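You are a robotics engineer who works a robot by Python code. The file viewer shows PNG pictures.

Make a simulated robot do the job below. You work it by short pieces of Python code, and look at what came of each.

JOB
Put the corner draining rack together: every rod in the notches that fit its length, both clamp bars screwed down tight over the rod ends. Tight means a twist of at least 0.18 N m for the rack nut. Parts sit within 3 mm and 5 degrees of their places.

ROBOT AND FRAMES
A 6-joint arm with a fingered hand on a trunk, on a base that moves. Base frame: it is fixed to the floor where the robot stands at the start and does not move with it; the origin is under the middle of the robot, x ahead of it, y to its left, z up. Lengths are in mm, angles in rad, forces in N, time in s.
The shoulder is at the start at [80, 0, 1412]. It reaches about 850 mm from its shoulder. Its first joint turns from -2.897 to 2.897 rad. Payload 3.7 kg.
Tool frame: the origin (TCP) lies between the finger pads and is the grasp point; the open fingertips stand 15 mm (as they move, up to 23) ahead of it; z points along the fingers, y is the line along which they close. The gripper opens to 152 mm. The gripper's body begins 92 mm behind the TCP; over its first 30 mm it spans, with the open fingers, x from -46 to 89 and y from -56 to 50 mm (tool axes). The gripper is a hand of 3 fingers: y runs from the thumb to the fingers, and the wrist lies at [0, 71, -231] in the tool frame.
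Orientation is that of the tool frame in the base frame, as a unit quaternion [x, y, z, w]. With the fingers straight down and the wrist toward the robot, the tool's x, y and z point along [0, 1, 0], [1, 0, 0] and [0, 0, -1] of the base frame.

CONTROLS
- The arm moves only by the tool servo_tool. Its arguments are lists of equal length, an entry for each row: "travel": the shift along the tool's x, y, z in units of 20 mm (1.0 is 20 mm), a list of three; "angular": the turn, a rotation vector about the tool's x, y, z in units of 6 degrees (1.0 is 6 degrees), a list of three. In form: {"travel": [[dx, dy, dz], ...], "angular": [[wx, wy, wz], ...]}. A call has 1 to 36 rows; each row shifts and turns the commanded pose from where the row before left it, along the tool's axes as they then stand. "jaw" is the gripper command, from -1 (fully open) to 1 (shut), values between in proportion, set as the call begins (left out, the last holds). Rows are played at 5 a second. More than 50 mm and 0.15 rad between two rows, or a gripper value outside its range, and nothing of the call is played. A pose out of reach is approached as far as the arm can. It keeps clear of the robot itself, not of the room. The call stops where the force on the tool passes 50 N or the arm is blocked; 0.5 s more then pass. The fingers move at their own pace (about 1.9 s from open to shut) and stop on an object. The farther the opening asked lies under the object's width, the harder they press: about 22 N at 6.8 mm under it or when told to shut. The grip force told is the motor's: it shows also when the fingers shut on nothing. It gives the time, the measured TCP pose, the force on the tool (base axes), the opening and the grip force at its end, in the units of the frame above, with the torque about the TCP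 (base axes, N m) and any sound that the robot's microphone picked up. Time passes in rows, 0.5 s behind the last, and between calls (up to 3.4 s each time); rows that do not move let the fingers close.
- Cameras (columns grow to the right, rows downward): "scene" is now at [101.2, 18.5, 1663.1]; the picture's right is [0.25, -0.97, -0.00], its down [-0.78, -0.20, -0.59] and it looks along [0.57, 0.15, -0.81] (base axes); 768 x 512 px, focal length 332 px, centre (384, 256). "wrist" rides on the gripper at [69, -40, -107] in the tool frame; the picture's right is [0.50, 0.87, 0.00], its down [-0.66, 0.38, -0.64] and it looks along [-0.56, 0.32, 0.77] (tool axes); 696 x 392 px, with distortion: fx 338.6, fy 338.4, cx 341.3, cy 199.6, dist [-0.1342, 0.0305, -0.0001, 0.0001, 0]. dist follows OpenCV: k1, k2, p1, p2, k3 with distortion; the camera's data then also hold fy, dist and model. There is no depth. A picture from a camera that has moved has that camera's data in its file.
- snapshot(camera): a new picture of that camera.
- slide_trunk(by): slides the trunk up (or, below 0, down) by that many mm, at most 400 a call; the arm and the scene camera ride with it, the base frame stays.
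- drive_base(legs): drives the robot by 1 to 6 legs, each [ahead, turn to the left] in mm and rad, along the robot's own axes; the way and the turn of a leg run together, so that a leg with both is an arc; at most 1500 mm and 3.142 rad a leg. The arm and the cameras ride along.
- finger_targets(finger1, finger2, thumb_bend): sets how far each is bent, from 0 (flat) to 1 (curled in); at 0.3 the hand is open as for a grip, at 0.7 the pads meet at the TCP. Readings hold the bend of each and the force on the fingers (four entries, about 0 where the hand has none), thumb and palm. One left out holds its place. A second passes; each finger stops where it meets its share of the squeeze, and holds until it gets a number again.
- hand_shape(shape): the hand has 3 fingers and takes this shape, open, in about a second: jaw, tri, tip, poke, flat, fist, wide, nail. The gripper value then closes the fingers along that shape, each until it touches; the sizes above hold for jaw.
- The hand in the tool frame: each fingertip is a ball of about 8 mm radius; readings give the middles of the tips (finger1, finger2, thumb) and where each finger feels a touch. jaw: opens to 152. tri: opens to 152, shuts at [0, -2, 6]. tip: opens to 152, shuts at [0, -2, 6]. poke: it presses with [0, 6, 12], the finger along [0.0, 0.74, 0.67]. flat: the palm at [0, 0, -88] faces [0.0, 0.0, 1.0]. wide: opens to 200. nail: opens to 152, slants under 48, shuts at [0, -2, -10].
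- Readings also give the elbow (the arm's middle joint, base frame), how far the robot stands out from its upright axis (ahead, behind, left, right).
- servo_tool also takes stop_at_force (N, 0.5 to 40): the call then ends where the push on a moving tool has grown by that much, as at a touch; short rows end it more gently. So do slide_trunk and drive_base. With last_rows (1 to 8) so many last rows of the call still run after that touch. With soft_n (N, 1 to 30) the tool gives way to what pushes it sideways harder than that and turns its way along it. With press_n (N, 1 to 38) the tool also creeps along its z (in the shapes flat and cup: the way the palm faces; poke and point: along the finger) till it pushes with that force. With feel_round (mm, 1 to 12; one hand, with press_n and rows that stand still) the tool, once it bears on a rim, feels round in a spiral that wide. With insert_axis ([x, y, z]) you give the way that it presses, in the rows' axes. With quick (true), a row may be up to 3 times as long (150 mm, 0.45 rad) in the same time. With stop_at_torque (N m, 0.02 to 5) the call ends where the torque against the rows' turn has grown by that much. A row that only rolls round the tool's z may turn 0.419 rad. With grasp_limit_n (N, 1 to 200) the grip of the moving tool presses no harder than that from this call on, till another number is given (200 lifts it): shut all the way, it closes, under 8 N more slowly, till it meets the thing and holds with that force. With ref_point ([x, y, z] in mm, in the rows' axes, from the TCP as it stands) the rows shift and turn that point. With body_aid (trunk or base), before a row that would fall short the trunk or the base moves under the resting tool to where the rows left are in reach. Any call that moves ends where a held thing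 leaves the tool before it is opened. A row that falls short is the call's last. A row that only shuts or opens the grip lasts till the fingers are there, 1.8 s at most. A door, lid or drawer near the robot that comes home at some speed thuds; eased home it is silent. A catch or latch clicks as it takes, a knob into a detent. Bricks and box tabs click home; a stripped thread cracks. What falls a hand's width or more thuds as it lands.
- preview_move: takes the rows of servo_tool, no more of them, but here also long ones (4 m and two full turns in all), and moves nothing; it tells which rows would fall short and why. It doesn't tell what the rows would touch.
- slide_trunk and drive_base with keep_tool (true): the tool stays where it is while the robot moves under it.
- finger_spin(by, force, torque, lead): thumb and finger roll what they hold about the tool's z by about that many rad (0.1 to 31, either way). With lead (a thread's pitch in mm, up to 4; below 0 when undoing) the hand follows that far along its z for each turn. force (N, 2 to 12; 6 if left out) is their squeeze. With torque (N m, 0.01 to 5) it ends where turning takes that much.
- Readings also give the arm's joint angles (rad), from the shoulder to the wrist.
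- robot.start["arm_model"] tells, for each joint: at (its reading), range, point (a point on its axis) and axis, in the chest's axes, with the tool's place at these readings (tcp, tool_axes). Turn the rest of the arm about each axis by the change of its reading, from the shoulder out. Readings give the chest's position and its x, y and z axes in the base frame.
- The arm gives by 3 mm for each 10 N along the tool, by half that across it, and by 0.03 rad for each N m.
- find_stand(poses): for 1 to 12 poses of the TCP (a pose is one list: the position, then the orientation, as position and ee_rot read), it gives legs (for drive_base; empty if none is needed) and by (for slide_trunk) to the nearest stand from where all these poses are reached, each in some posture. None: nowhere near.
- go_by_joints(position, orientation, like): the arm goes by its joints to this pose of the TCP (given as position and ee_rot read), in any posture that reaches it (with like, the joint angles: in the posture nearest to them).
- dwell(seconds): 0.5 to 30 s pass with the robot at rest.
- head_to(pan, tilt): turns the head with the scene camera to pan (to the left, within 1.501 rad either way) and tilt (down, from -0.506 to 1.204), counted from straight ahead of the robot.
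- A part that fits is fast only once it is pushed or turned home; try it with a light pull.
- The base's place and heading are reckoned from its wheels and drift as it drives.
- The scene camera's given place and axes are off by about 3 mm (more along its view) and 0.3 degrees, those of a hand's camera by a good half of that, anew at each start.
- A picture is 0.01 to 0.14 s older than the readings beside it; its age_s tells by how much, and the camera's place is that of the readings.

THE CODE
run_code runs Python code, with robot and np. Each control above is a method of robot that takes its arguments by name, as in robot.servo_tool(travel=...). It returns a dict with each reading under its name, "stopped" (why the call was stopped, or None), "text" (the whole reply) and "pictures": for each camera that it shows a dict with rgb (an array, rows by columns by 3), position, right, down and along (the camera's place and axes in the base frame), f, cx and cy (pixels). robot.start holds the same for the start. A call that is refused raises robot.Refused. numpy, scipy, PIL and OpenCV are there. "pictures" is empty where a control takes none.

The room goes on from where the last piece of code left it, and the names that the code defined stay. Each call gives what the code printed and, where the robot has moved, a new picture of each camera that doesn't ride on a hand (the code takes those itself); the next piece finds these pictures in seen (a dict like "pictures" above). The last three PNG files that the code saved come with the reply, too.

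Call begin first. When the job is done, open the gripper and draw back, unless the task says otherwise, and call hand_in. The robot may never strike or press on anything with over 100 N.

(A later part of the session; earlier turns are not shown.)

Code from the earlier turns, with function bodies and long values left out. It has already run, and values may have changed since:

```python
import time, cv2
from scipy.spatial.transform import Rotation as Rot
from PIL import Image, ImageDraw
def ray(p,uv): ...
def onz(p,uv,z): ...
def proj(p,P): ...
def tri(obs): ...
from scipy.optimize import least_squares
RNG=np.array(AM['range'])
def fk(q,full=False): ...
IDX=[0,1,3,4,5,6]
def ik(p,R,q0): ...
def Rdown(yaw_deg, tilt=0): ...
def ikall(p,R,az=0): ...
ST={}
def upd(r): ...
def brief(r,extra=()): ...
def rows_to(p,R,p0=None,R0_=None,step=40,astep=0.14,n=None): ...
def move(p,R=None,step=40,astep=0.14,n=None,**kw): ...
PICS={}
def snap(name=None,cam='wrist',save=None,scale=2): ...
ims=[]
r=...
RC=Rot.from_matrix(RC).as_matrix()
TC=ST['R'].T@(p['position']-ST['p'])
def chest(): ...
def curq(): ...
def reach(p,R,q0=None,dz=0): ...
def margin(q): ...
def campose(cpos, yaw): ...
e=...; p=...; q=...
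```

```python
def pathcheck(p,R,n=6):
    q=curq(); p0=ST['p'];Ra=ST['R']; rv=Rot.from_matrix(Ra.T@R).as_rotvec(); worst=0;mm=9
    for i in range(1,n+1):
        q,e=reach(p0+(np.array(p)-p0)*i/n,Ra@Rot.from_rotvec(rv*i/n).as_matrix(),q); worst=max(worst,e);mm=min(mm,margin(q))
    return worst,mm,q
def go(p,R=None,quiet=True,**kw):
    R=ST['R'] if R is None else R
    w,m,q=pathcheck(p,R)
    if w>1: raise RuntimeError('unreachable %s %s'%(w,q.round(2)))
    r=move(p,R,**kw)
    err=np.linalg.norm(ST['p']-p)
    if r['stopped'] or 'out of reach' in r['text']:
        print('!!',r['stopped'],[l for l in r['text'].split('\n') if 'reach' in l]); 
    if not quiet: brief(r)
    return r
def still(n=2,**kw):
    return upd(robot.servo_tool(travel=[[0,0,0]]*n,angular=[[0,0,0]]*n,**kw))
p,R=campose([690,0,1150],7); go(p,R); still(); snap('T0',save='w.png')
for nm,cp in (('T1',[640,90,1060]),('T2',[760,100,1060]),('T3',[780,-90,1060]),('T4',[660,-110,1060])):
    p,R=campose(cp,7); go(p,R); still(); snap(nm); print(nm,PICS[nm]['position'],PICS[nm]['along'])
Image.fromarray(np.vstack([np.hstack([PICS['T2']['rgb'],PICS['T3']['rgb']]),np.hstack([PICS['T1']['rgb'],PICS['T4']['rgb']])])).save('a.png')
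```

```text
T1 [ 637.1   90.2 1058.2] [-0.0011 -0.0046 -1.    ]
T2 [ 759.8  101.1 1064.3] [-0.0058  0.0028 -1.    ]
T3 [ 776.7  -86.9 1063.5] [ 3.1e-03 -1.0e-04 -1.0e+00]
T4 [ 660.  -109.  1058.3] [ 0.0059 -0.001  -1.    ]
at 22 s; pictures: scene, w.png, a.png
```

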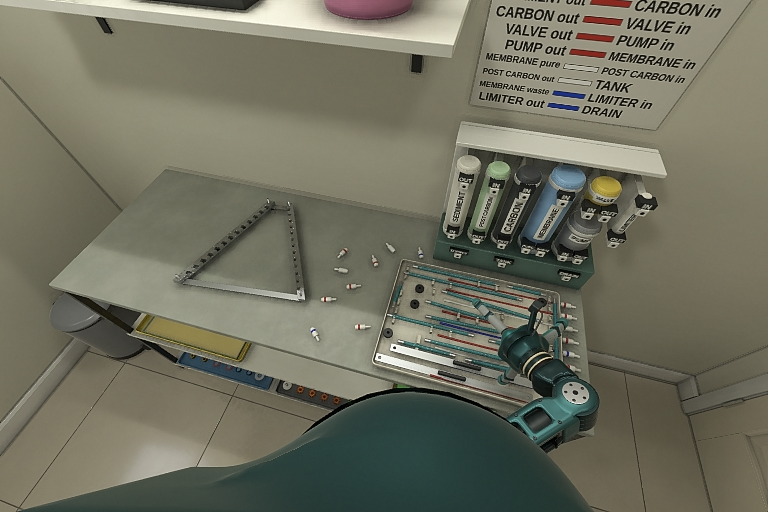

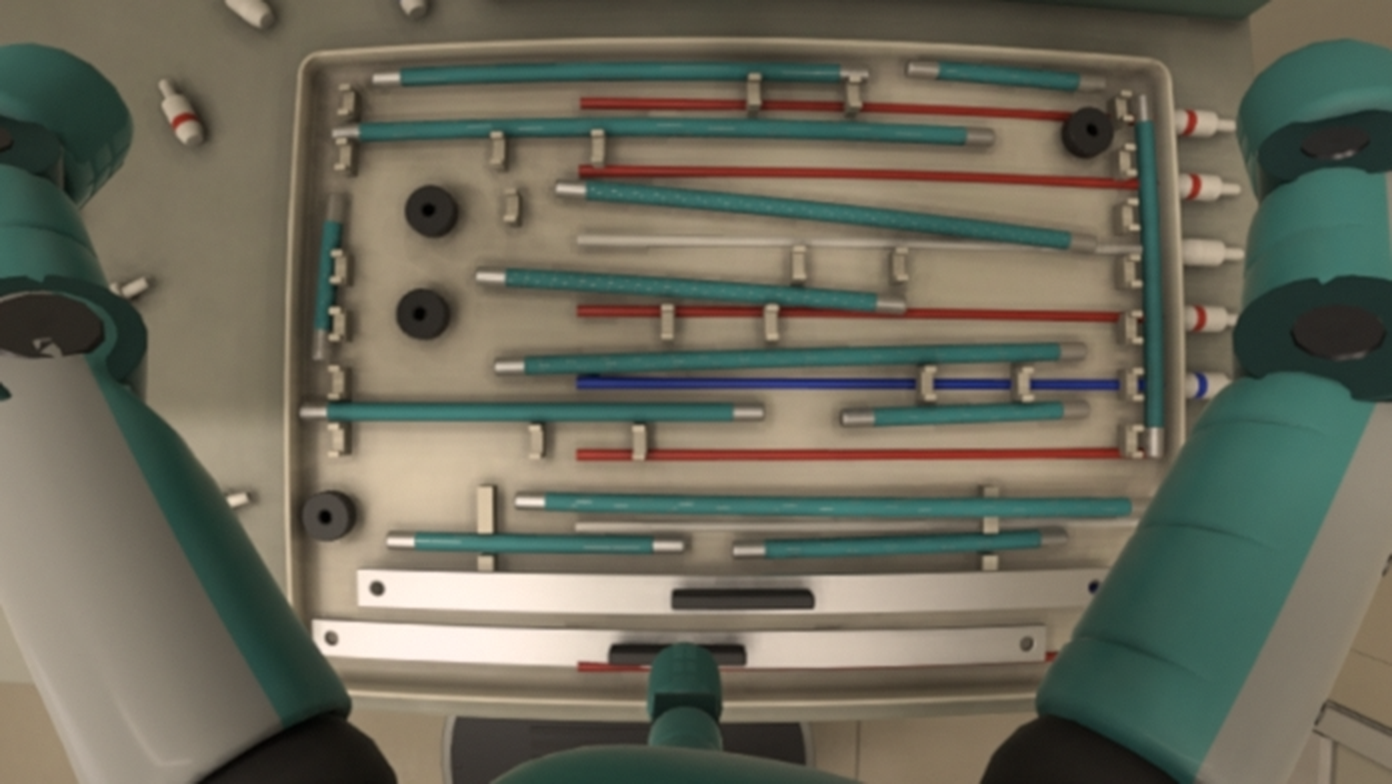

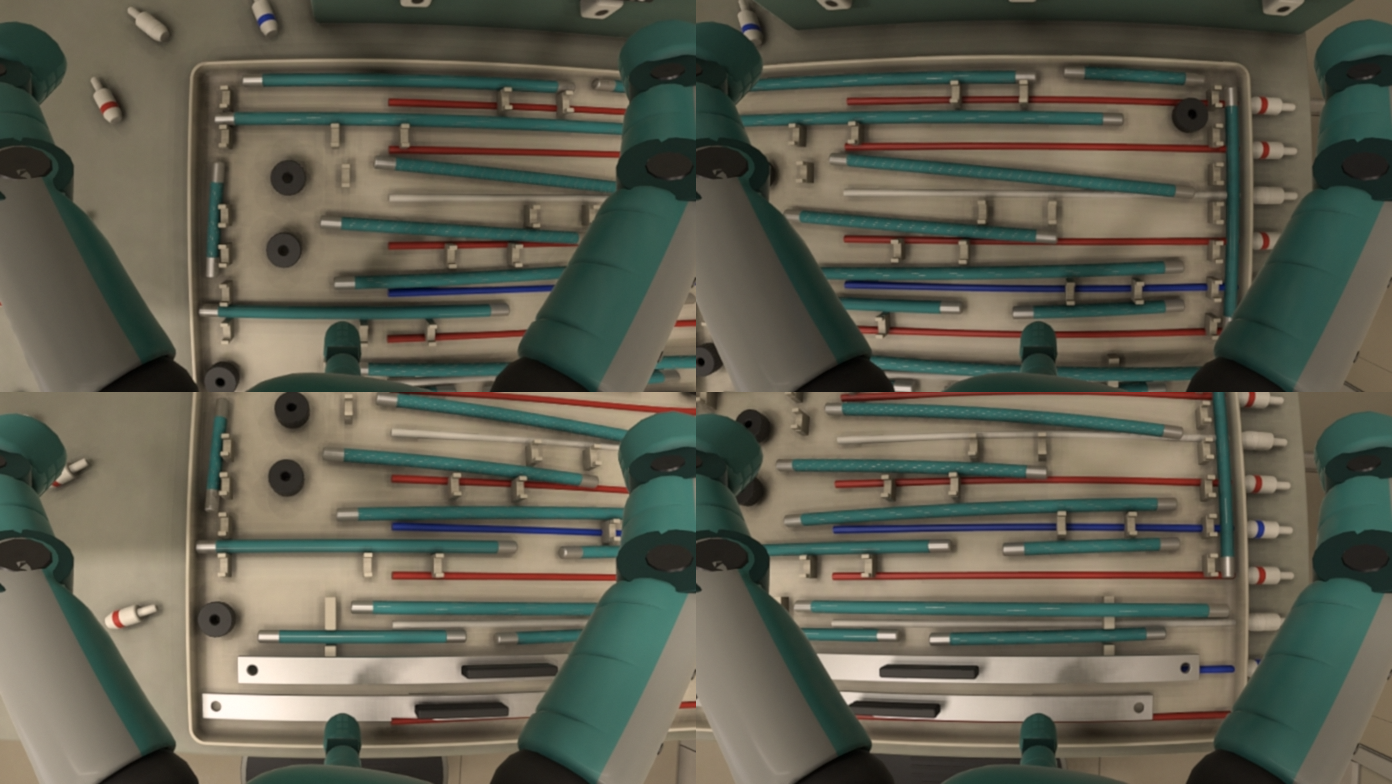

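```python
def ortho(p,c,z,size=(400,500),res=0.5,yaw=7.0):
    # top view; up = yaw direction; size=(along up, across) mm
    a=np.radians(yaw); up=np.array([np.cos(a),np.sin(a),0]); rt=np.array([np.sin(a),-np.cos(a),0])
    H=int(size[0]/res);W=int(size[1]/res)
    jj,ii=np.meshgrid(np.arange(W),np.arange(H))
    P=np.array([c[0],c[1],z])+((jj-W/2)*res)[...,None]*rt+((H/2-ii)*res)[...,None]*up
    uv=proj(p,P.reshape(-1,3)).reshape(H,W,2).astype(np.float32)
    q=(P-np.array(p['position'])); zz=q@np.array(p['along']); r2=((q@np.array(p['right']))**2+(q@np.array(p['down']))**2)/np.maximum(zz,1e-3)**2
    uv[(zz<1)|(r2>2.5)]=-100
    im=cv2.remap(p['rgb'],uv[...,0],uv[...,1],cv2.INTER_CUBIC)
    def back(j,i): return np.array([c[0],c[1],z])+(j-W/2)*res*rt+(H/2-i)*res*up
    def fwd(P):
        d=np.array(P)-[c[0],c[1],z]; return (d@rt/res+W/2, H/2-d@up/res)
    return im,back,fwd
P=PICS
print('nutA top',tri([(P['T0'],(428/2,210/2)),(P['T2'],(287,177)),(P['T1'],(291,408-392))]))
print('nutB top',tri([(P['T0'],(420/2,314/2)),(P['T2'],(283,250)),(P['T1'],(285,477-392))]))
print('red tube end',tri([(P['T0'],(577/2,455/2)),(P['T2'],(389,339)),(P['T1'],(391,576-392)),(P['T4'],(833-696,576-392))]))
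print('bar hole',tri([(P['T0'],(377/2,588/2)),(P['T1'],(252,670-392))]))
print('bar hole',tri([(P['T0'],(1094/2,587/2)),(P['T4'],(1185-696,668-392))]))
print('bar hole',tri([(P['T0'],(331/2,638/2)),(P['T1'],(216,706-392))]))
print('bar hole',tri([(P['T0'],(1027/2,643/2)),(P['T4'],(1139-696,708-392))]))
print('rod end',tri([(P['T0'],(764/2,413/2)),(P['T1'],(516,547-392)),(P['T4'],(951-696,546-392)),(P['T3'],(962-696,307))]))
Image.fromarray(P['T2']['rgb'][30:392,170:640]).resize((1410,1086),Image.LANCZOS).save('a.png')
Image.fromarray(P['T3']['rgb'][30:392,130:600]).resize((1410,1086),Image.LANCZOS).save('b.png')
Image.fromarray(P['T1']['rgb'][0:362,170:640]).resize((1410,1086),Image.LANCZOS).save('c.png')
```

```text
nutA top (array([769.63483211, 144.09325765, 814.19052411]), [0.8578513562516787, 0.5255645793554634, 0.6581894030822882])
nutB top (array([715.53197375, 140.6258729 , 814.48083399]), [0.6510135027136646, 0.43508056812588053, 0.4401860337824597])
red tube end (array([653.77553385,  52.51611502, 804.57631256]), [0.8969032007960768, 1.404824775467563, 1.126339984944061, 0.9245377605599976])
bar hole (array([573.70394538, 145.7149426 , 819.94562603]), [0.3685861991719149, 0.36858619917193586])
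bar hole (array([ 616.61002309, -227.31807661,  809.60530344]), [0.55600014338508, 0.5560001433850897])
bar hole (array([541.42532977, 170.88867853, 815.50243498]), [0.17249695633315598, 0.17249695633308681])
bar hole (array([ 580.18844468, -199.15961046,  800.29234311]), [0.22562027656347095, 0.22562027656325798])
rod end (array([687.52214486, -40.00352353, 806.94409803]), [1.1479883962816002, 0.6703260385819084, 0.8516332394191052, 0.5206548624544185])
at 22 s; pictures: a.png, b.png, c.png
```

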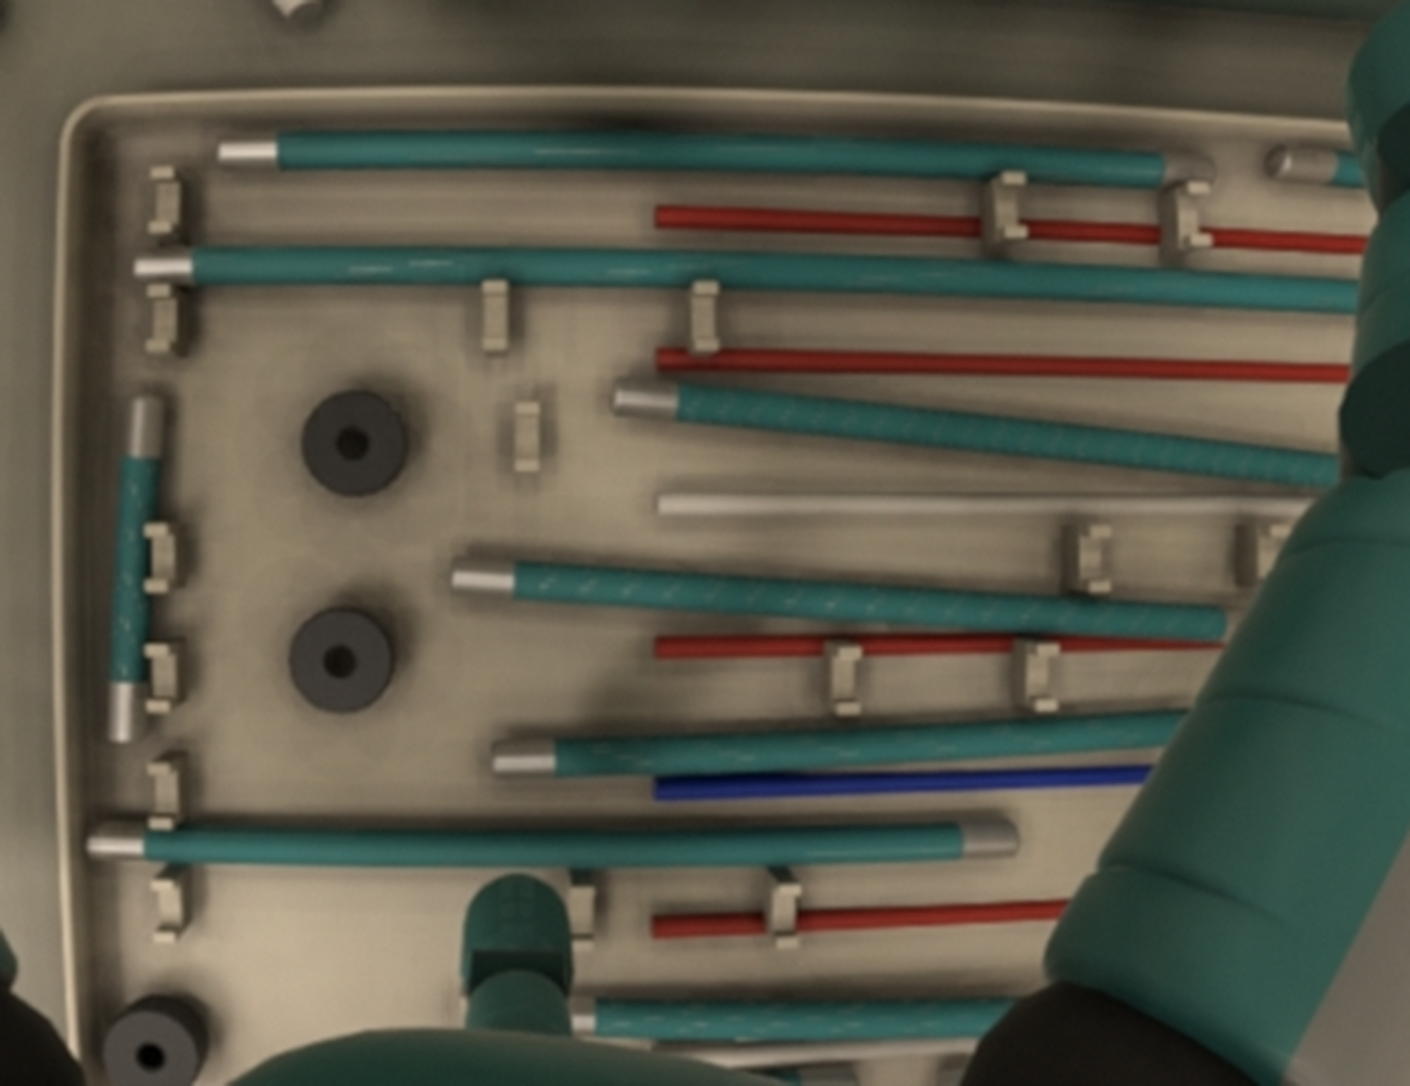

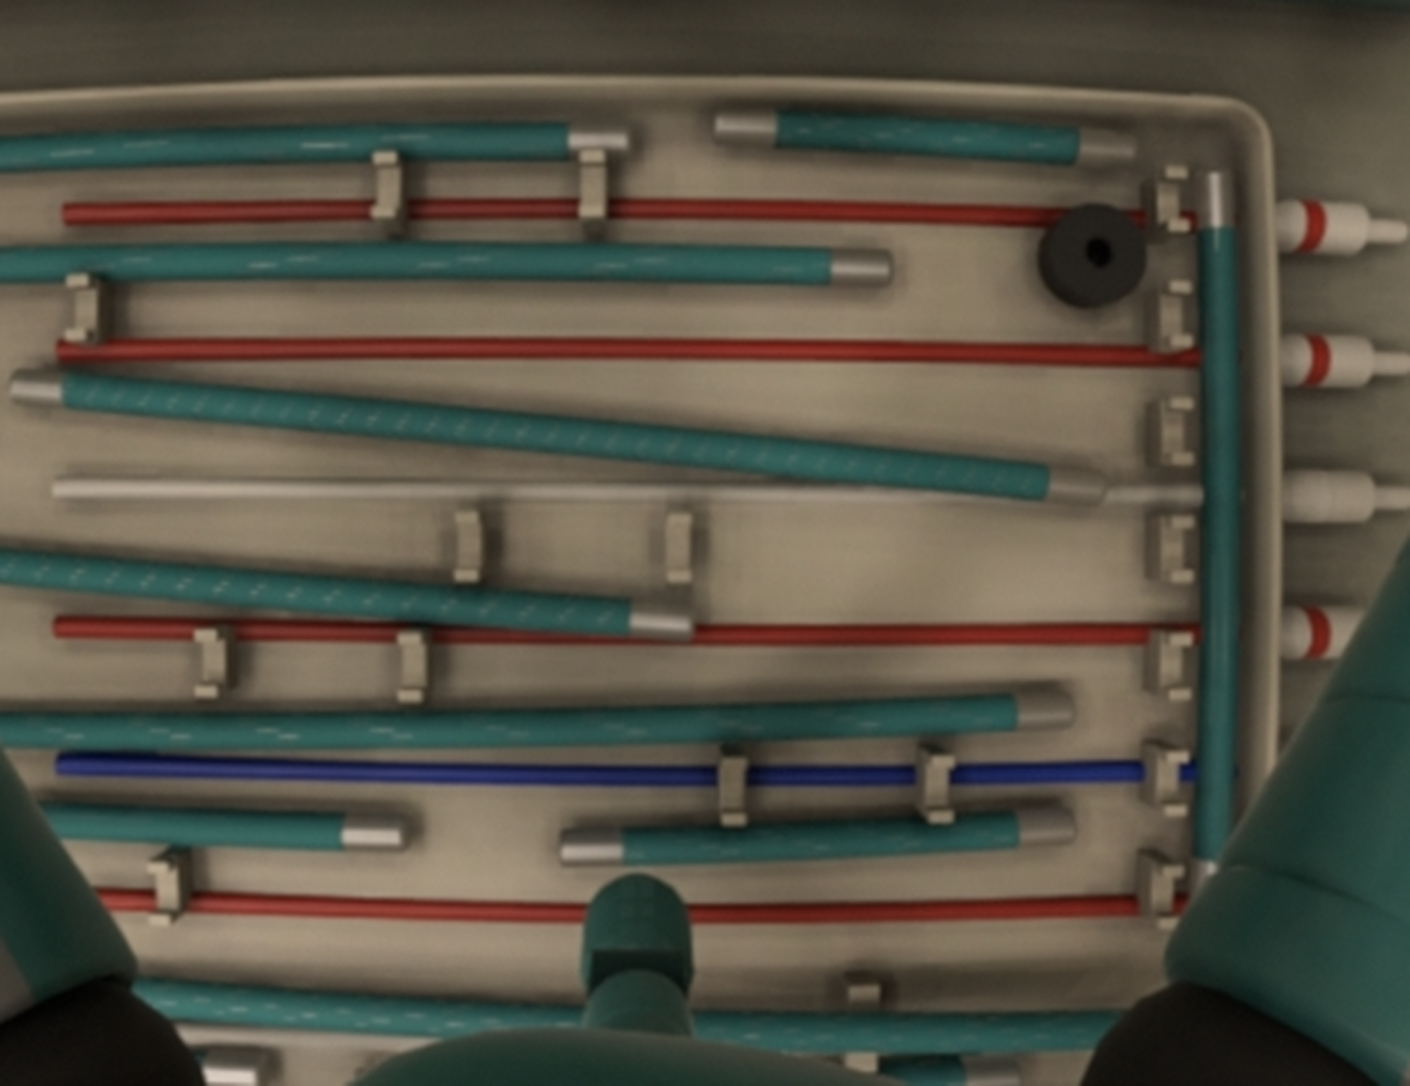

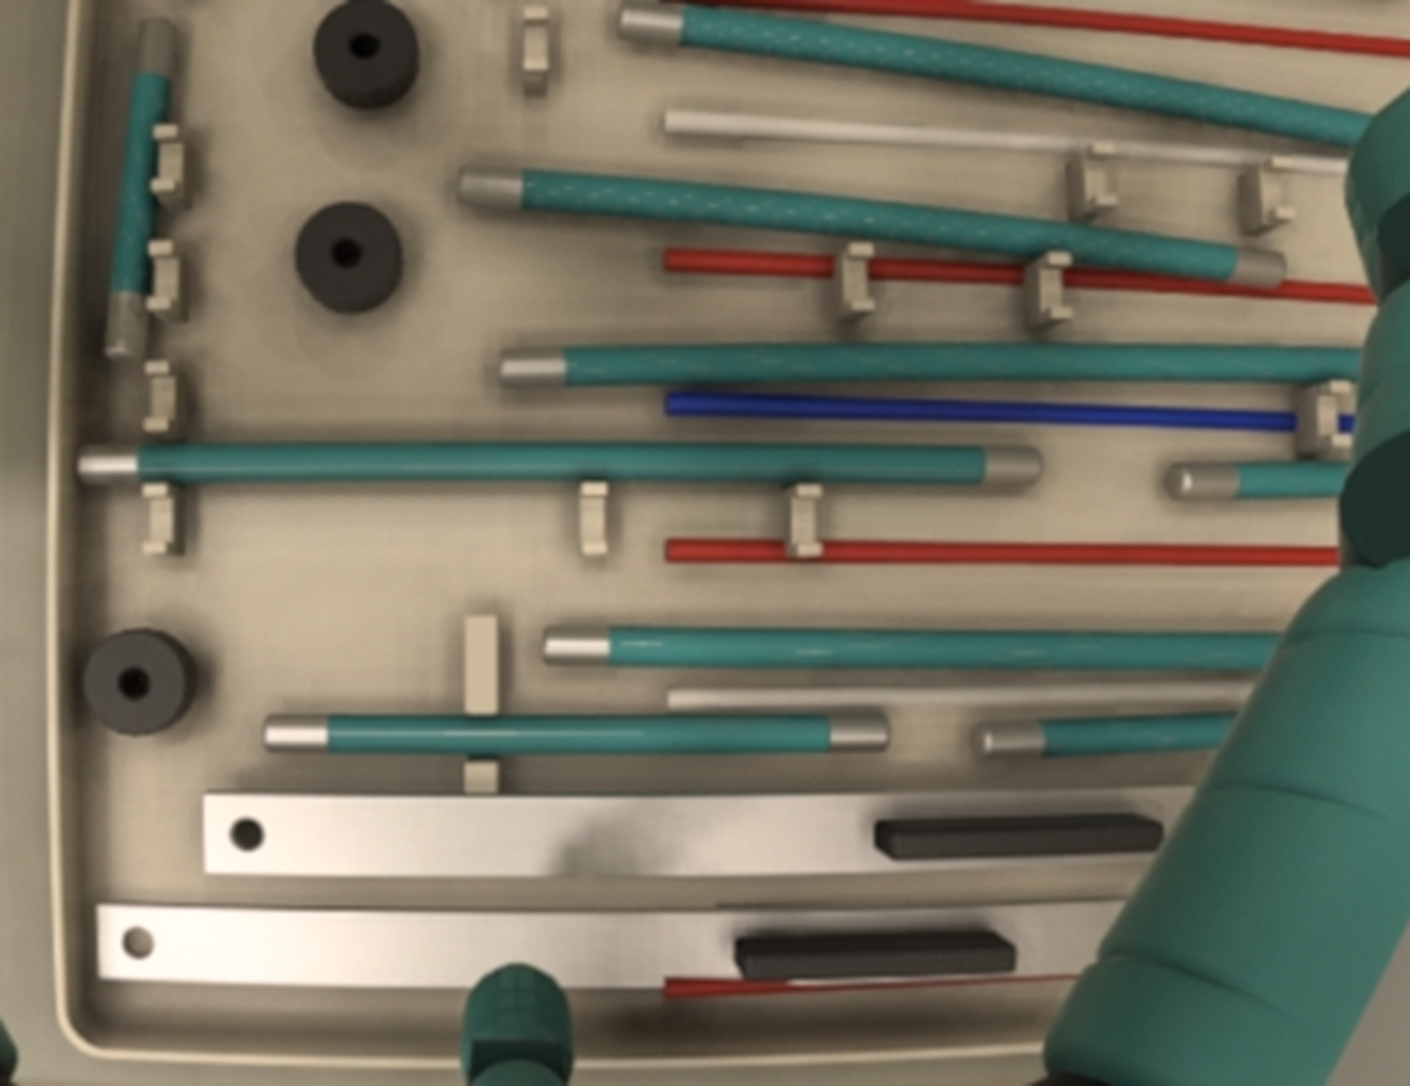

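```python
def lookpose(cpos,target,yaw):
    al=np.array(target,float)-cpos; al/=np.linalg.norm(al)
    a=np.radians(yaw); up=np.array([np.cos(a),np.sin(a),0]); dn=-(up-al*(up@al)); dn/=np.linalg.norm(dn); rt=np.cross(dn,al)
    R=np.stack([rt,dn,al],1)@RC.T
    return np.array(cpos)-R@TC,R
TIPW=np.array([[94,54,-9],[-94,54,-9],[0,-109,-11],[0,0,-88],[69,-40,-107],[89,-56,-92],[-46,50,-92]])
def lowest(p,R): return (p+TIPW@R.T)[:,2].min()-10
def snapT(nm):
    still(); p=snap(nm); p['tp']=ST['p'].copy(); p['tR']=ST['R'].copy(); return p
for nm in ('T0','T1','T2','T3','T4'):
    p=PICS[nm]; Rw=np.stack([p['right'],p['down'],p['along']],1); p['tR']=Rot.from_matrix(Rw@RC.T).as_matrix(); p['tp']=p['position']-p['tR']@TC
views={'O1':([560,-110,1030],[740,-90,800],7),'O2':([560,80,1030],[740,90,800],7),'O3':([700,200,1060],[720,60,800],-15),'O4':([740,-180,1050],[720,-20,800],-15),'O5':([800,0,1080],[720,0,800],20),'O6':([700,0,1100],[700,0,800],35),'O7':([760,0,1100],[720,0,800],-25)}
for nm,(cp,tg,yw) in views.items():
    p,R=lookpose(np.array(cp,float),tg,yw); w,m,q=pathcheck(p,R); print(nm,p.round(),round(lowest(p,R)),round(w,1),round(m,2),q.round(2))
    if w<1 and m>0.03 and lowest(p,R)>850:
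        go(p,R); snapT(nm)
Image.fromarray(PICS['O1']['rgb']).resize((1392,784),Image.LANCZOS).save('a.png') if 'O1' in PICS else 0
Image.fromarray(PICS['O2']['rgb']).resize((1392,784),Image.LANCZOS).save('b.png') if 'O2' in PICS else 0
print(PICS.keys())
```

```text
O1 [ 647. -100.  932.] 817 0.0 0.33 [ 1.03  0.04  0.    1.16  1.7  -1.68  0.17]
O2 [647.  86. 932.] 817 0.0 0.55 [ 0.32 -0.27  0.    1.48  1.96 -1.03 -0.02]
O3 [717. 137. 946.] 866 0.0 0.55 [-0.39  0.04  0.    1.69 -0.44 -0.71  2.45]
O4 [ 739. -110.  938.] 891 0.0 0.74 [ 0.79  0.31  0.    1.27  1.4  -1.27  1.54]
O5 [771.   3. 952.] 904 0.0 0.44 [ 0.46  0.47  0.    1.28  1.04 -1.57  1.41]
O6 [706.   5. 969.] 896 0.0 0.2 [ 0.6   0.28  0.    1.53  1.22 -1.81  1.09]
O7 [750.  -3. 969.] 907 0.0 0.36 [ 0.17  0.14  0.    1.82  0.29 -0.94  2.22]
dict_keys(['t1', 'T0', 'T1', 'T2', 'T3', 'T4', 'O3', 'O4', 'O5', 'O6', 'O7'])
at 34 s; pictures: scene
```

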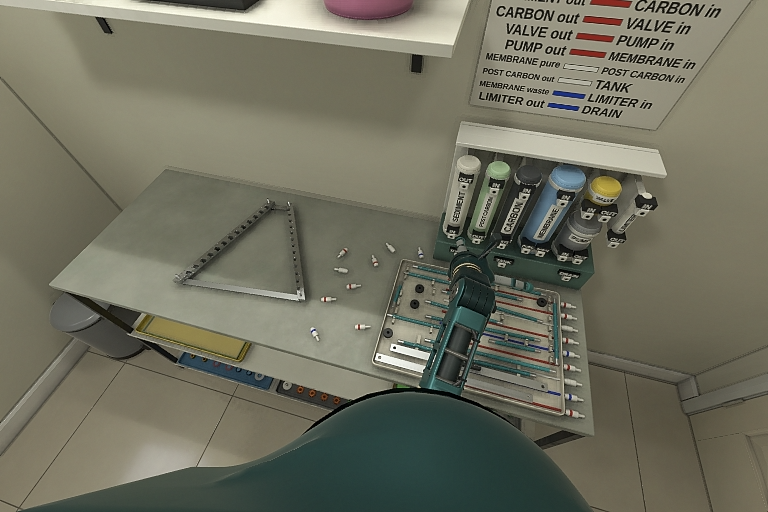

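```python
for nm,(p,yw) in {'V1':([740,-120,930],15),'V2':([720,-170,900],40),'V3':([650,-140,900],10),'V4':([650,0,900],30),'V5':([750,0,900],30),'V6':([720,80,900],50)}.items():
    R=Rdown(yw); w,m,q=pathcheck(p,R); print(nm,round(w,1),round(m,2),q.round(2))
    if w<1 and m>0.02:
        go(p,R); snapT(nm)
ks=[k for k in PICS if k[0]=='V']
ims=[PICS[k]['rgb'] for k in ks]
while len(ims)<6: ims.append(ims[0]*0)
Image.fromarray(np.vstack([np.hstack(ims[i:i+2]) for i in (0,2,4)])).save('a.png')
ims=[PICS[k]['rgb'] for k in ('O3','O4','O5','O6','O7','T0')]
Image.fromarray(np.vstack([np.hstack(ims[i:i+2]) for i in (0,2,4)])).save('b.png')
```

```text
V1 0.0 0.52 [ 0.51  0.5   0.    1.33  0.42 -1.26  2.48]
V2 0.0 0.6 [ 0.66  0.6   0.    1.04  0.66 -1.4   1.87]
V3 0.0 0.53 [ 0.63  0.25  0.    1.61  0.43 -1.3   2.47]
V4 0.0 0.54 [ 0.32  0.16  0.    1.74  0.45 -1.35  2.45]
V5 0.0 0.55 [ 0.28  0.45  0.    1.29  0.45 -1.2   2.42]
V6 0.0 0.61 [ 0.14  0.39  0.    1.39  0.54 -1.33  2.25]
at 45 s; pictures: scene, a.png, b.png
```

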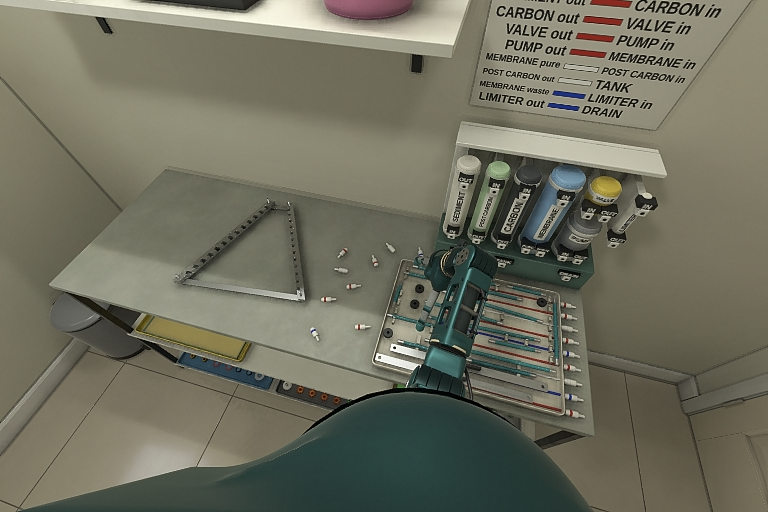

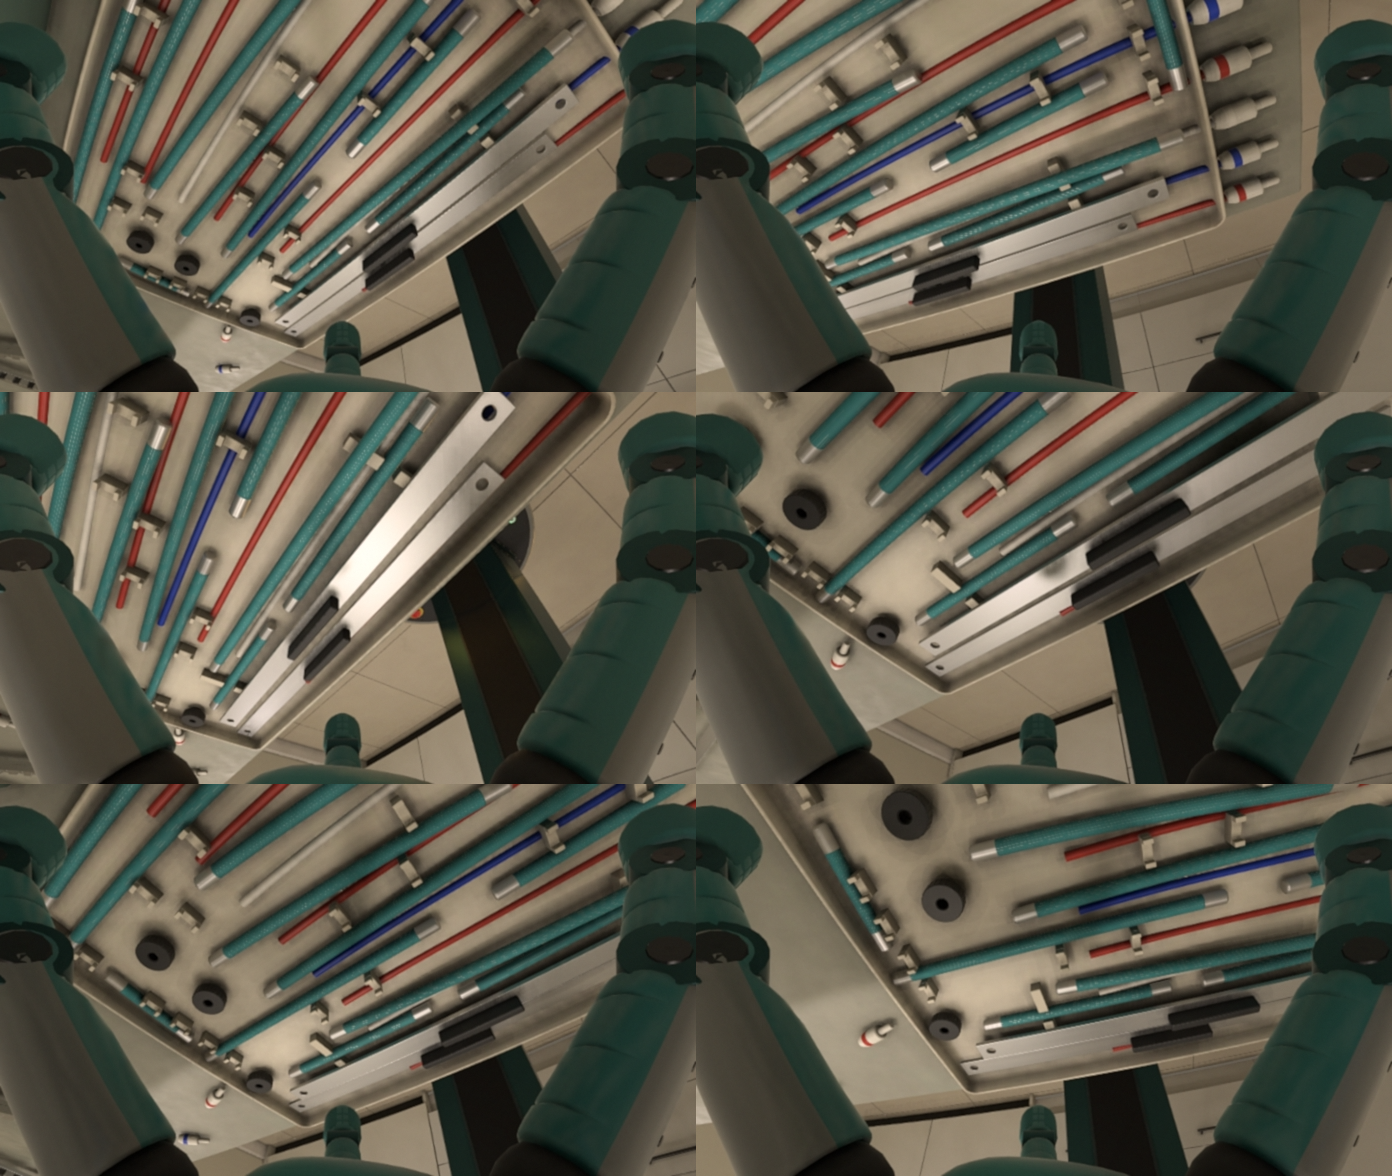

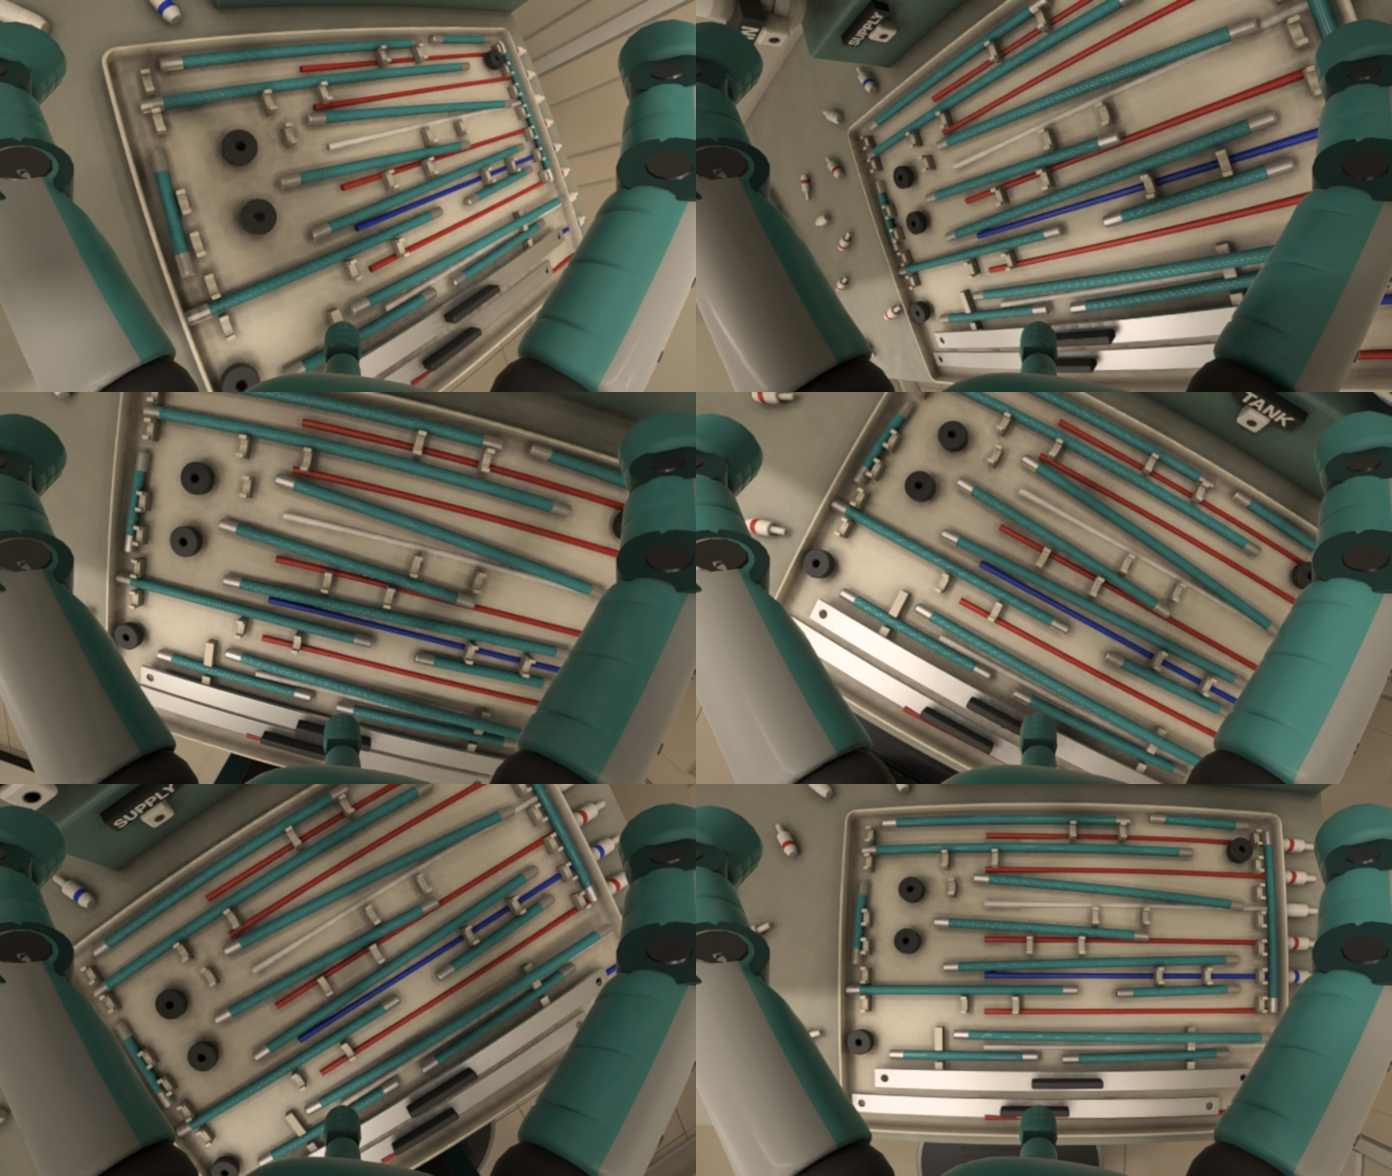

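```python
KS=[k for k in PICS if k[0] in 'TOV']
# finger mask for the wide shape
stack=np.stack([PICS[k]['rgb'].astype(float) for k in KS])
MASKW=np.zeros((392,696),np.uint8)
for poly in ([(0,15),(45,20),(70,45),(68,90),(55,110),(76,160),(75,190),(110,235),(178,350),(200,392),(0,392)],[(696,15),(640,22),(614,50),(618,90),(632,110),(614,165),(620,188),(585,230),(515,350),(490,392),(696,392)],[(245,392),(290,372),(322,368),(320,330),(342,317),(364,330),(363,368),(400,373),(440,392)]):
    cv2.fillPoly(MASKW,[np.array(poly)],1)
MASKW=cv2.dilate(MASKW,np.ones((7,7)))
def visible(p,X,rad=10,mask=MASKW):
    for d in ([0,0,0],[rad,0,0],[-rad,0,0],[0,rad,0],[0,-rad,0]):
        q=np.array(X)+d-p['position']
        if q@p['along']<20: return False
        if ((q@p['right'])**2+(q@p['down'])**2)/(q@p['along'])**2>2: return False
        u,v=proj(p,np.array(X)+d)
        if not(2<u<693 and 2<v<389) or (mask is not None and mask[int(v),int(u)]): return False
    return True
def match(pref,p,X,half=9,search=6,res=0.25):
    a,_,_=ortho(pref,X,X[2],(2*half,2*half),res); b,back,_=ortho(p,X,X[2],(2*(half+search),)*2,res)
    m=cv2.matchTemplate(b.astype(np.float32),a.astype(np.float32),cv2.TM_CCOEFF_NORMED)
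    _,sc,_,(j,i)=cv2.minMaxLoc(m)
    Y=back(j+a.shape[1]/2,i+a.shape[0]/2)
    return proj(p,Y),sc
T0=PICS['T0']
FE={}
def fe(n,uv,z,ref,half=9): FE[n]=dict(X=onz(PICS[ref],uv,z),ref=ref,uv=np.array(uv,float),half=half)
fe('nA',(287,177),814,'T2',8);fe('nB',(283,250),814,'T2',8);fe('nC',(170+133/3,682/3),814,'T1',8);fe('nD',(130+1098/3,30+250/3),814,'T3',8)
fe('h1',(252,278),808,'T1',7);fe('h2',(216,314),808,'T1',7);fe('h3',(489,276),808,'T4',7);fe('h4',(443,316),808,'T4',7)
fe('r1',(170+655/3,30+216/3),804,'T2',6);fe('r2',(170+655/3,30+648/3),804,'T2',6);fe('r3',(170+667/3,551/3),804,'T1',6);fe('w1',(170+657/3,30+504/3),804,'T2',6);fe('b1',(170+667/3,403/3),804,'T1',6)
for n,uv,ref in (('c1',(170+277/3,30+151/3),'T2'),('c2',(170+514/3,30+580/3),'T2'),('c3',(170+555/3,30+758/3),'T2'),('c4',(130+830/3,30+268/3),'T3'),('c5',(130+1017/3,30+711/3),'T3'),('c6',(130+622/3,30+848/3),'T3'),('c7',(130+777/3,30+130/3),'T3'),('c8',(170+328/3,734/3),'T1'),('c9',(170+608/3,647/3),'T1')):
    fe(n,uv,810,ref,7)
def collect():
    O=[]
    for n,f in FE.items():
        for k in KS:
            if visible(PICS[k],f['X'],f['half']):
                if k==f['ref']: O.append((n,k,proj(PICS[k],f['X']))); continue
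                uv,sc=match(PICS[f['ref']],PICS[k],f['X'],f['half'])
                if sc>0.8: O.append((n,k,uv))
    return O
def adj(p,x):
    Rw=np.stack([p['right'],p['down'],p['along']],1)
    R2=Rw@Rot.from_rotvec(x[3:6]).as_matrix()
    q=dict(p); q['position']=p['position']+Rw@x[:3]; q['right'],q['down'],q['along']=R2.T
    return q
def BA(O,pervw=0):
    names=sorted(set(o[0] for o in O)); ks=sorted(set(o[1] for o in O))
    x0=np.r_[np.zeros(6),np.concatenate([FE[n]['X'] for n in names]),np.zeros(6*len(ks) if pervw else 0)]
    nf=6+3*len(names)
    def f(x):
        ps={k:adj(PICS[k],x[:6]+(x[nf+6*i:nf+6*i+6] if pervw else 0)) for i,k in enumerate(ks)}
        r=[ (proj(ps[k],x[6+3*names.index(n):9+3*names.index(n)])-uv)/0.5 for n,k,uv in O]
        r=list(np.concatenate(r))+list(x[:3]/2)+list(x[3:6]/0.004)
        if pervw: r+=list((x[nf:].reshape(-1,6)/(pervw*np.array([1,1,1,.004,.004,.004]))).ravel())
        return np.array(r)
    s=least_squares(f,x0,loss='soft_l1',x_scale='jac')
    return s,names,ks
O=collect(); print(len(O))
s,names,ks=BA(O); print(s.x[:6].round(4), np.sqrt(np.mean(s.fun[:2*len(O)]**2))*0.5, np.median(np.abs(s.fun))*0.5)
for i,n in enumerate(names): print(n,s.x[6+3*i:9+3*i].round(1),sum(o[0]==n for o in O))
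for k in ks:
    e=np.array([s.fun[2*i:2*i+2]*0.5 for i,o in enumerate(O) if o[1]==k]); print(k,len(e),np.median(e,0).round(2),e.std(0).round(2))
```

```text
188
[-1.1842e+00  1.7230e-01 -2.0067e+00  4.0000e-04  4.6000e-03 -0.0000e+00] 0.7208487769788653 0.4571501551917123
b1 [690.7  56.9 807.5] 14
c1 [841.  172.6 811.6] 5
c2 [739.8 100.  811.3] 11
c3 [696.4  84.2 812.2] 12
c4 [ 844.  -128.5  813.7] 4
c5 [ 739.4 -191.   812.8] 4
c6 [692.4 -95.3 812.6] 9
c7 [ 878.2 -111.   812.9] 4
c8 [599.  130.6 812.3] 8
c9 [628.5  65.1 812.6] 9
h1 [572.2 147.  816.2] 5
h2 [537.4 174.2 806.9] 7
h3 [ 617.9 -225.   816.8] 4
h4 [ 581.3 -197.6  807. ] 6
nA [769.5 143.5 817.6] 11
nB [715.7 140.  817.6] 12
nC [605.8 178.4 817.8] 10
nD [ 856.3 -194.1  821.1] 3
r1 [837.3  74.9 807.1] 10
r2 [727.1  61.6 806.8] 15
r3 [654.2  52.2 806.9] 15
w1 [763.9  65.9 809.3] 10
O3 12 [-0.69 -1.24] [0.85 0.46]
O4 14 [ 0.2  -0.55] [0.27 0.43]
O5 16 [ 0.26 -0.05] [0.22 0.36]
O6 17 [-0.65  0.57] [0.31 0.69]
O7 13 [-1.11  1.56] [0.66 0.62]
T0 19 [0.68 0.17] [0.34 0.35]
T1 10 [ 0.14 -0.49] [0.32 0.33]
T2 10 [-0.16  0.49] [0.36 0.46]
T3 8 [ 0.3 -0.4] [0.29 0.34]
T4 8 [-1.06 -0.12] [0.53 0.51]
V1 13 [0.82 0.32] [0.38 0.26]
V2 5 [ 0.09 -0.48] [0.33 0.37]
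V3 9 [ 0.1  -0.46] [0.69 0.41]
V4 11 [0.08 0.03] [0.46 0.53]
V5 13 [-0.9   0.11] [0.38 0.31]
V6 10 [-0.02 -0.08] [0.43 0.52]
at 45 s; pictures: none, as the robot has not moved
```

```python
s,names,ks=BA(O,pervw=0.3); XC=s.x[:6].copy(); print(XC.round(4),np.sqrt(np.mean(s.fun[:2*len(O)]**2))*0.5)
nf=6+3*len(names)
CAL={k:adj(PICS[k],XC+s.x[nf+6*i:nf+6*i+6]) for i,k in enumerate(ks)}
print(s.x[nf:].reshape(-1,6).std(0))
for i,n in enumerate(names): FE[n]['X']=s.x[6+3*i:9+3*i]
print({n:FE[n]['X'].round(1).tolist() for n in names if n[0] in 'nh'})
def samp(p,P,img=None):
    uv=proj(p,P.reshape(-1,3)).astype(np.float32).reshape(P.shape[0],-1,2)
    img=p['rgb'].astype(np.float32) if img is None else img
    return cv2.remap(img,uv[...,0],uv[...,1],cv2.INTER_LINEAR),uv
def tealness(c): 
    return (c[...,1]-c[...,0])/(c[...,1]+c[...,0]+20)
def rod_obs(p,A,B,mask=MASKW,w=9,stepmm=6,margin_=20,rad=5):
    # centre-line rays of a teal rod between the tips A,B
    L=np.linalg.norm(B-A); a=(B-A)/L; out=[]
    for t in np.arange(margin_,L-margin_+.1,stepmm):
        X=A+a*t
        if not visible(p,X,w,mask): continue
        d=X-p['position']; n=np.cross(a,d); n/=np.linalg.norm(n)
        ss=np.arange(-w,w+.01,0.2)
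        c,_=samp(p,X+ss[None,:,None]*n+np.array([-1,0,1.])[:,None,None]*a)
        c=c.mean(0); g=c[:,1]-c[:,0]
        i0=np.argmax(np.convolve(g,np.ones(25)/25,'same')); pk=np.percentile(g[max(0,i0-12):i0+12],50)
        if pk<12: continue
        tn=tealness(c); pk=np.median(tn[max(0,i0-12):i0+12]); th=0.35*pk
        if tn[i0]<th: continue
        l=i0;h=i0
        while l>0 and tn[l]>th:l-=1
        while h<len(ss)-1 and tn[h]>th:h+=1
        if l==0 or h==len(ss)-1: continue
        if min(tn[max(0,l-5)],tn[min(len(ss)-1,h+5)])<-0.16: continue
        sl=ss[l]+0.2*(th-tn[l])/(tn[l+1]-tn[l]); sh=ss[h]-0.2*(th-tn[h])/(tn[h-1]-tn[h])
        if abs(sh-sl-2*rad)>2.2: continue
        Y=X+n*(sl+sh)/2; dd=Y-p['position']
        out.append((p['position'],dd/np.linalg.norm(dd),sh-sl,t))
    return out
def rod_end(p,E,a,mask=MASKW,rad=5,cap=15,w=9):
    # shift along a (outward) of the teal/metal border from E-cap*a
    X=E-cap*a
    if not visible(p,X,7,mask): return None
    d=p['position']-X; n=d-a*(d@a); n/=np.linalg.norm(n); m=np.cross(a,n)
    ss=np.arange(-w,w+.01,0.2)
    c,_=samp(p,X+n*rad*0.97+ss[None,:,None]*a+np.array([-1.5,0,1.5])[:,None,None]*m)
    c=c.mean(0); g=c[:,1]-c[:,0]
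    hi=np.median(g[:12]);lo=np.median(g[-12:])
    if hi<12 or lo>2: return None
    th=(hi+lo)/2; i=np.where((g[:-1]>=th)&(g[1:]<th))[0]
    if len(i)==0: return None
    i=i[-1]; return ss[i]+0.2*(g[i]-th)/(g[i]-g[i+1]), abs(d@a)/np.linalg.norm(d)
def fit_rod(ps,A,B,mask=MASKW,zprior=None,zs=0.3,iters=3,verbose=False,cap=15):
    A=np.array(A,float);B=np.array(B,float)
    for it in range(iters):
        ob=[o for p in ps for o in rod_obs(p,A,B,mask)]
        if len(ob)<3: return None
        o_=np.array([o[0] for o in ob]);d_=np.array([o[1] for o in ob])
        a=(B-A)/np.linalg.norm(B-A); n=np.cross([0,0,1],a); n/=np.linalg.norm(n); zz=np.cross(a,n)
        def ends(x): return A+x[0]*n+x[1]*zz,B+x[2]*n+x[3]*zz
        def f(x):
            A2,B2=ends(x); c=np.cross(d_,B2-A2); c/=np.linalg.norm(c,axis=1)[:,None]
            r=((A2-o_)*c).sum(1)/0.3
            pr=[x[0]/20,x[1]/10,x[2]/20,x[3]/10]
            if zprior is not None: pr+=[(A2[2]-zprior)/zs*3,(B2[2]-zprior)/zs*3]
            return np.r_[r,pr]
        s=least_squares(f,np.zeros(4),loss='soft_l1'); A,B=ends(s.x); a=(B-A)/np.linalg.norm(B-A)
        ea=[e for e in (rod_end(p,A,-a,mask,cap=cap) for p in ps) if e]; eb=[e for e in (rod_end(p,B,a,mask,cap=cap) for p in ps) if e]
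        if ea: A=A-a*np.median([e[0] for e in ea])
        if eb: B=B+a*np.median([e[0] for e in eb])
    return dict(A=A,B=B,L=np.linalg.norm(B-A),n=len(ob),rms=float(np.median(np.abs(s.fun[:len(ob)]))*0.3),w=float(np.median([o[2] for o in ob])),na=len(ea),nb=len(eb),sa=np.std([e[0] for e in ea]) if ea else None,sb=np.std([e[0] for e in eb]) if eb else None)
R2=[((372,79),(869,75)),((905,68),(1106,83)),((332,132),(994,137)),((555,188),(1097,243)),((476,276),(905,307)),((495,367),(1087,351)),((300,412),(765,413)),((840,418),(1089,410)),((515,501),(1160,508)),((386,541),(686,546)),((732,551),(1068,538)),((337,195),(320,360)),((1143,94),(1155,458))]
RODS=[]
for a,b in R2:
    A=onz(CAL['T0'],np.array(a)/2,810);B=onz(CAL['T0'],np.array(b)/2,810)
    f=fit_rod([CAL[k] for k in ks],A,B); RODS.append(f)
    print(round(np.linalg.norm(B-A),1),{k:(np.round(v,1).tolist() if v is not None else None) for k,v in f.items()} if f else None)
```

```text
[ 3.6900e-02 -9.9200e-02 -1.4469e+00 -1.0000e-04  2.0000e-04 -4.0000e-04] 0.3080084539298907
[1.66559755e-01 1.74231577e-01 5.39114727e-01 1.26421775e-03
 9.48618622e-04 4.76758053e-04]
{'h1': [573.0, 146.4, 817.6], 'h2': [538.3, 173.9, 807.4], 'h3': [617.6, -224.8, 816.5], 'h4': [581.6, -197.4, 807.0], 'nA': [769.5, 143.1, 818.3], 'nB': [716.0, 139.6, 818.3], 'nC': [606.3, 177.9, 818.5], 'nD': [857.2, -194.9, 819.2]}
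266.0 {'A': [840.5, 186.6, 810.9], 'B': [870.9, -72.4, 811.1], 'L': 260.7, 'n': 272, 'rms': 0.1, 'w': 9.3, 'na': 5, 'nb': 9, 'sa': 1.6, 'sb': 1.3}
114.6 {'A': [877.9, -94.1, 811.8], 'B': [886.5, -201.1, 814.1], 'L': 107.3, 'n': 53, 'rms': 0.1, 'w': 9.2, 'na': 5, 'nb': 3, 'sa': 0.9, 'sb': 1.9}
354.4 {'A': [808.9, 204.7, 809.4], 'B': [846.9, -141.7, 811.0], 'L': 348.5, 'n': 430, 'rms': 0.1, 'w': 9.2, 'na': 6, 'nb': 5, 'sa': 0.9, 'sb': 0.7}
288.8 {'A': [789.9, 79.3, 809.4], 'B': [798.6, -204.2, 809.7], 'L': 283.6, 'n': 434, 'rms': 0.1, 'w': 9.3, 'na': 11, 'nb': 8, 'sa': 0.7, 'sb': 0.6}
221.5 {'A': [739.7, 114.1, 809.3], 'B': [751.7, -104.0, 809.5], 'L': 218.4, 'n': 344, 'rms': 0.1, 'w': 9.3, 'na': 13, 'nb': 12, 'sa': 0.6, 'sb': 0.8}
310.6 {'A': [694.3, 98.2, 809.5], 'B': [740.6, -204.0, 809.5], 'L': 305.7, 'n': 563, 'rms': 0.1, 'w': 9.3, 'na': 14, 'nb': 9, 'sa': 1.0, 'sb': 0.8}
244.7 {'A': [658.6, 199.9, 809.7], 'B': [688.0, -38.6, 809.4], 'L': 240.3, 'n': 472, 'rms': 0.1, 'w': 9.2, 'na': 12, 'nb': 16, 'sa': 0.9, 'sb': 0.7}
135.3 {'A': [689.9, -80.0, 809.6], 'B': [710.4, -209.5, 809.5], 'L': 131.1, 'n': 167, 'rms': 0.1, 'w': 9.3, 'na': 12, 'nb': 9, 'sa': 0.9, 'sb': 0.7}
344.3 {'A': [627.5, 79.0, 809.4], 'B': [665.7, -261.4, 823.7], 'L': 342.9, 'n': 559, 'rms': 0.1, 'w': 9.5, 'na': 13, 'nb': 0, 'sa': 0.9, 'sb': None}
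157.0 {'A': [597.3, 144.3, 810.1], 'B': [616.0, -6.7, 810.3], 'L': 152.2, 'n': 212, 'rms': 0.1, 'w': 9.4, 'na': 10, 'nb': 13, 'sa': 1.1, 'sb': 1.1}
179.2 {'A': [616.6, -33.7, 810.0], 'B': [641.3, -206.2, 809.5], 'L': 174.3, 'n': 216, 'rms': 0.2, 'w': 9.6, 'na': 13, 'nb': 9, 'sa': 1.0, 'sb': 0.8}
88.5 {'A': [774.5, 199.9, 808.9], 'B': [687.2, 194.9, 810.2], 'L': 87.5, 'n': 46, 'rms': 0.2, 'w': 9.5, 'na': 9, 'nb': 7, 'sa': 0.1, 'sb': 0.2}
200.7 {'A': [885.0, -228.4, 812.0], 'B': [691.2, -254.6, 808.1], 'L': 195.5, 'n': 92, 'rms': 0.2, 'w': 9.4, 'na': 3, 'nb': 5, 'sa': 0.1, 'sb': 0.5}
at 45 s; pictures: none, as the robot has not moved
```

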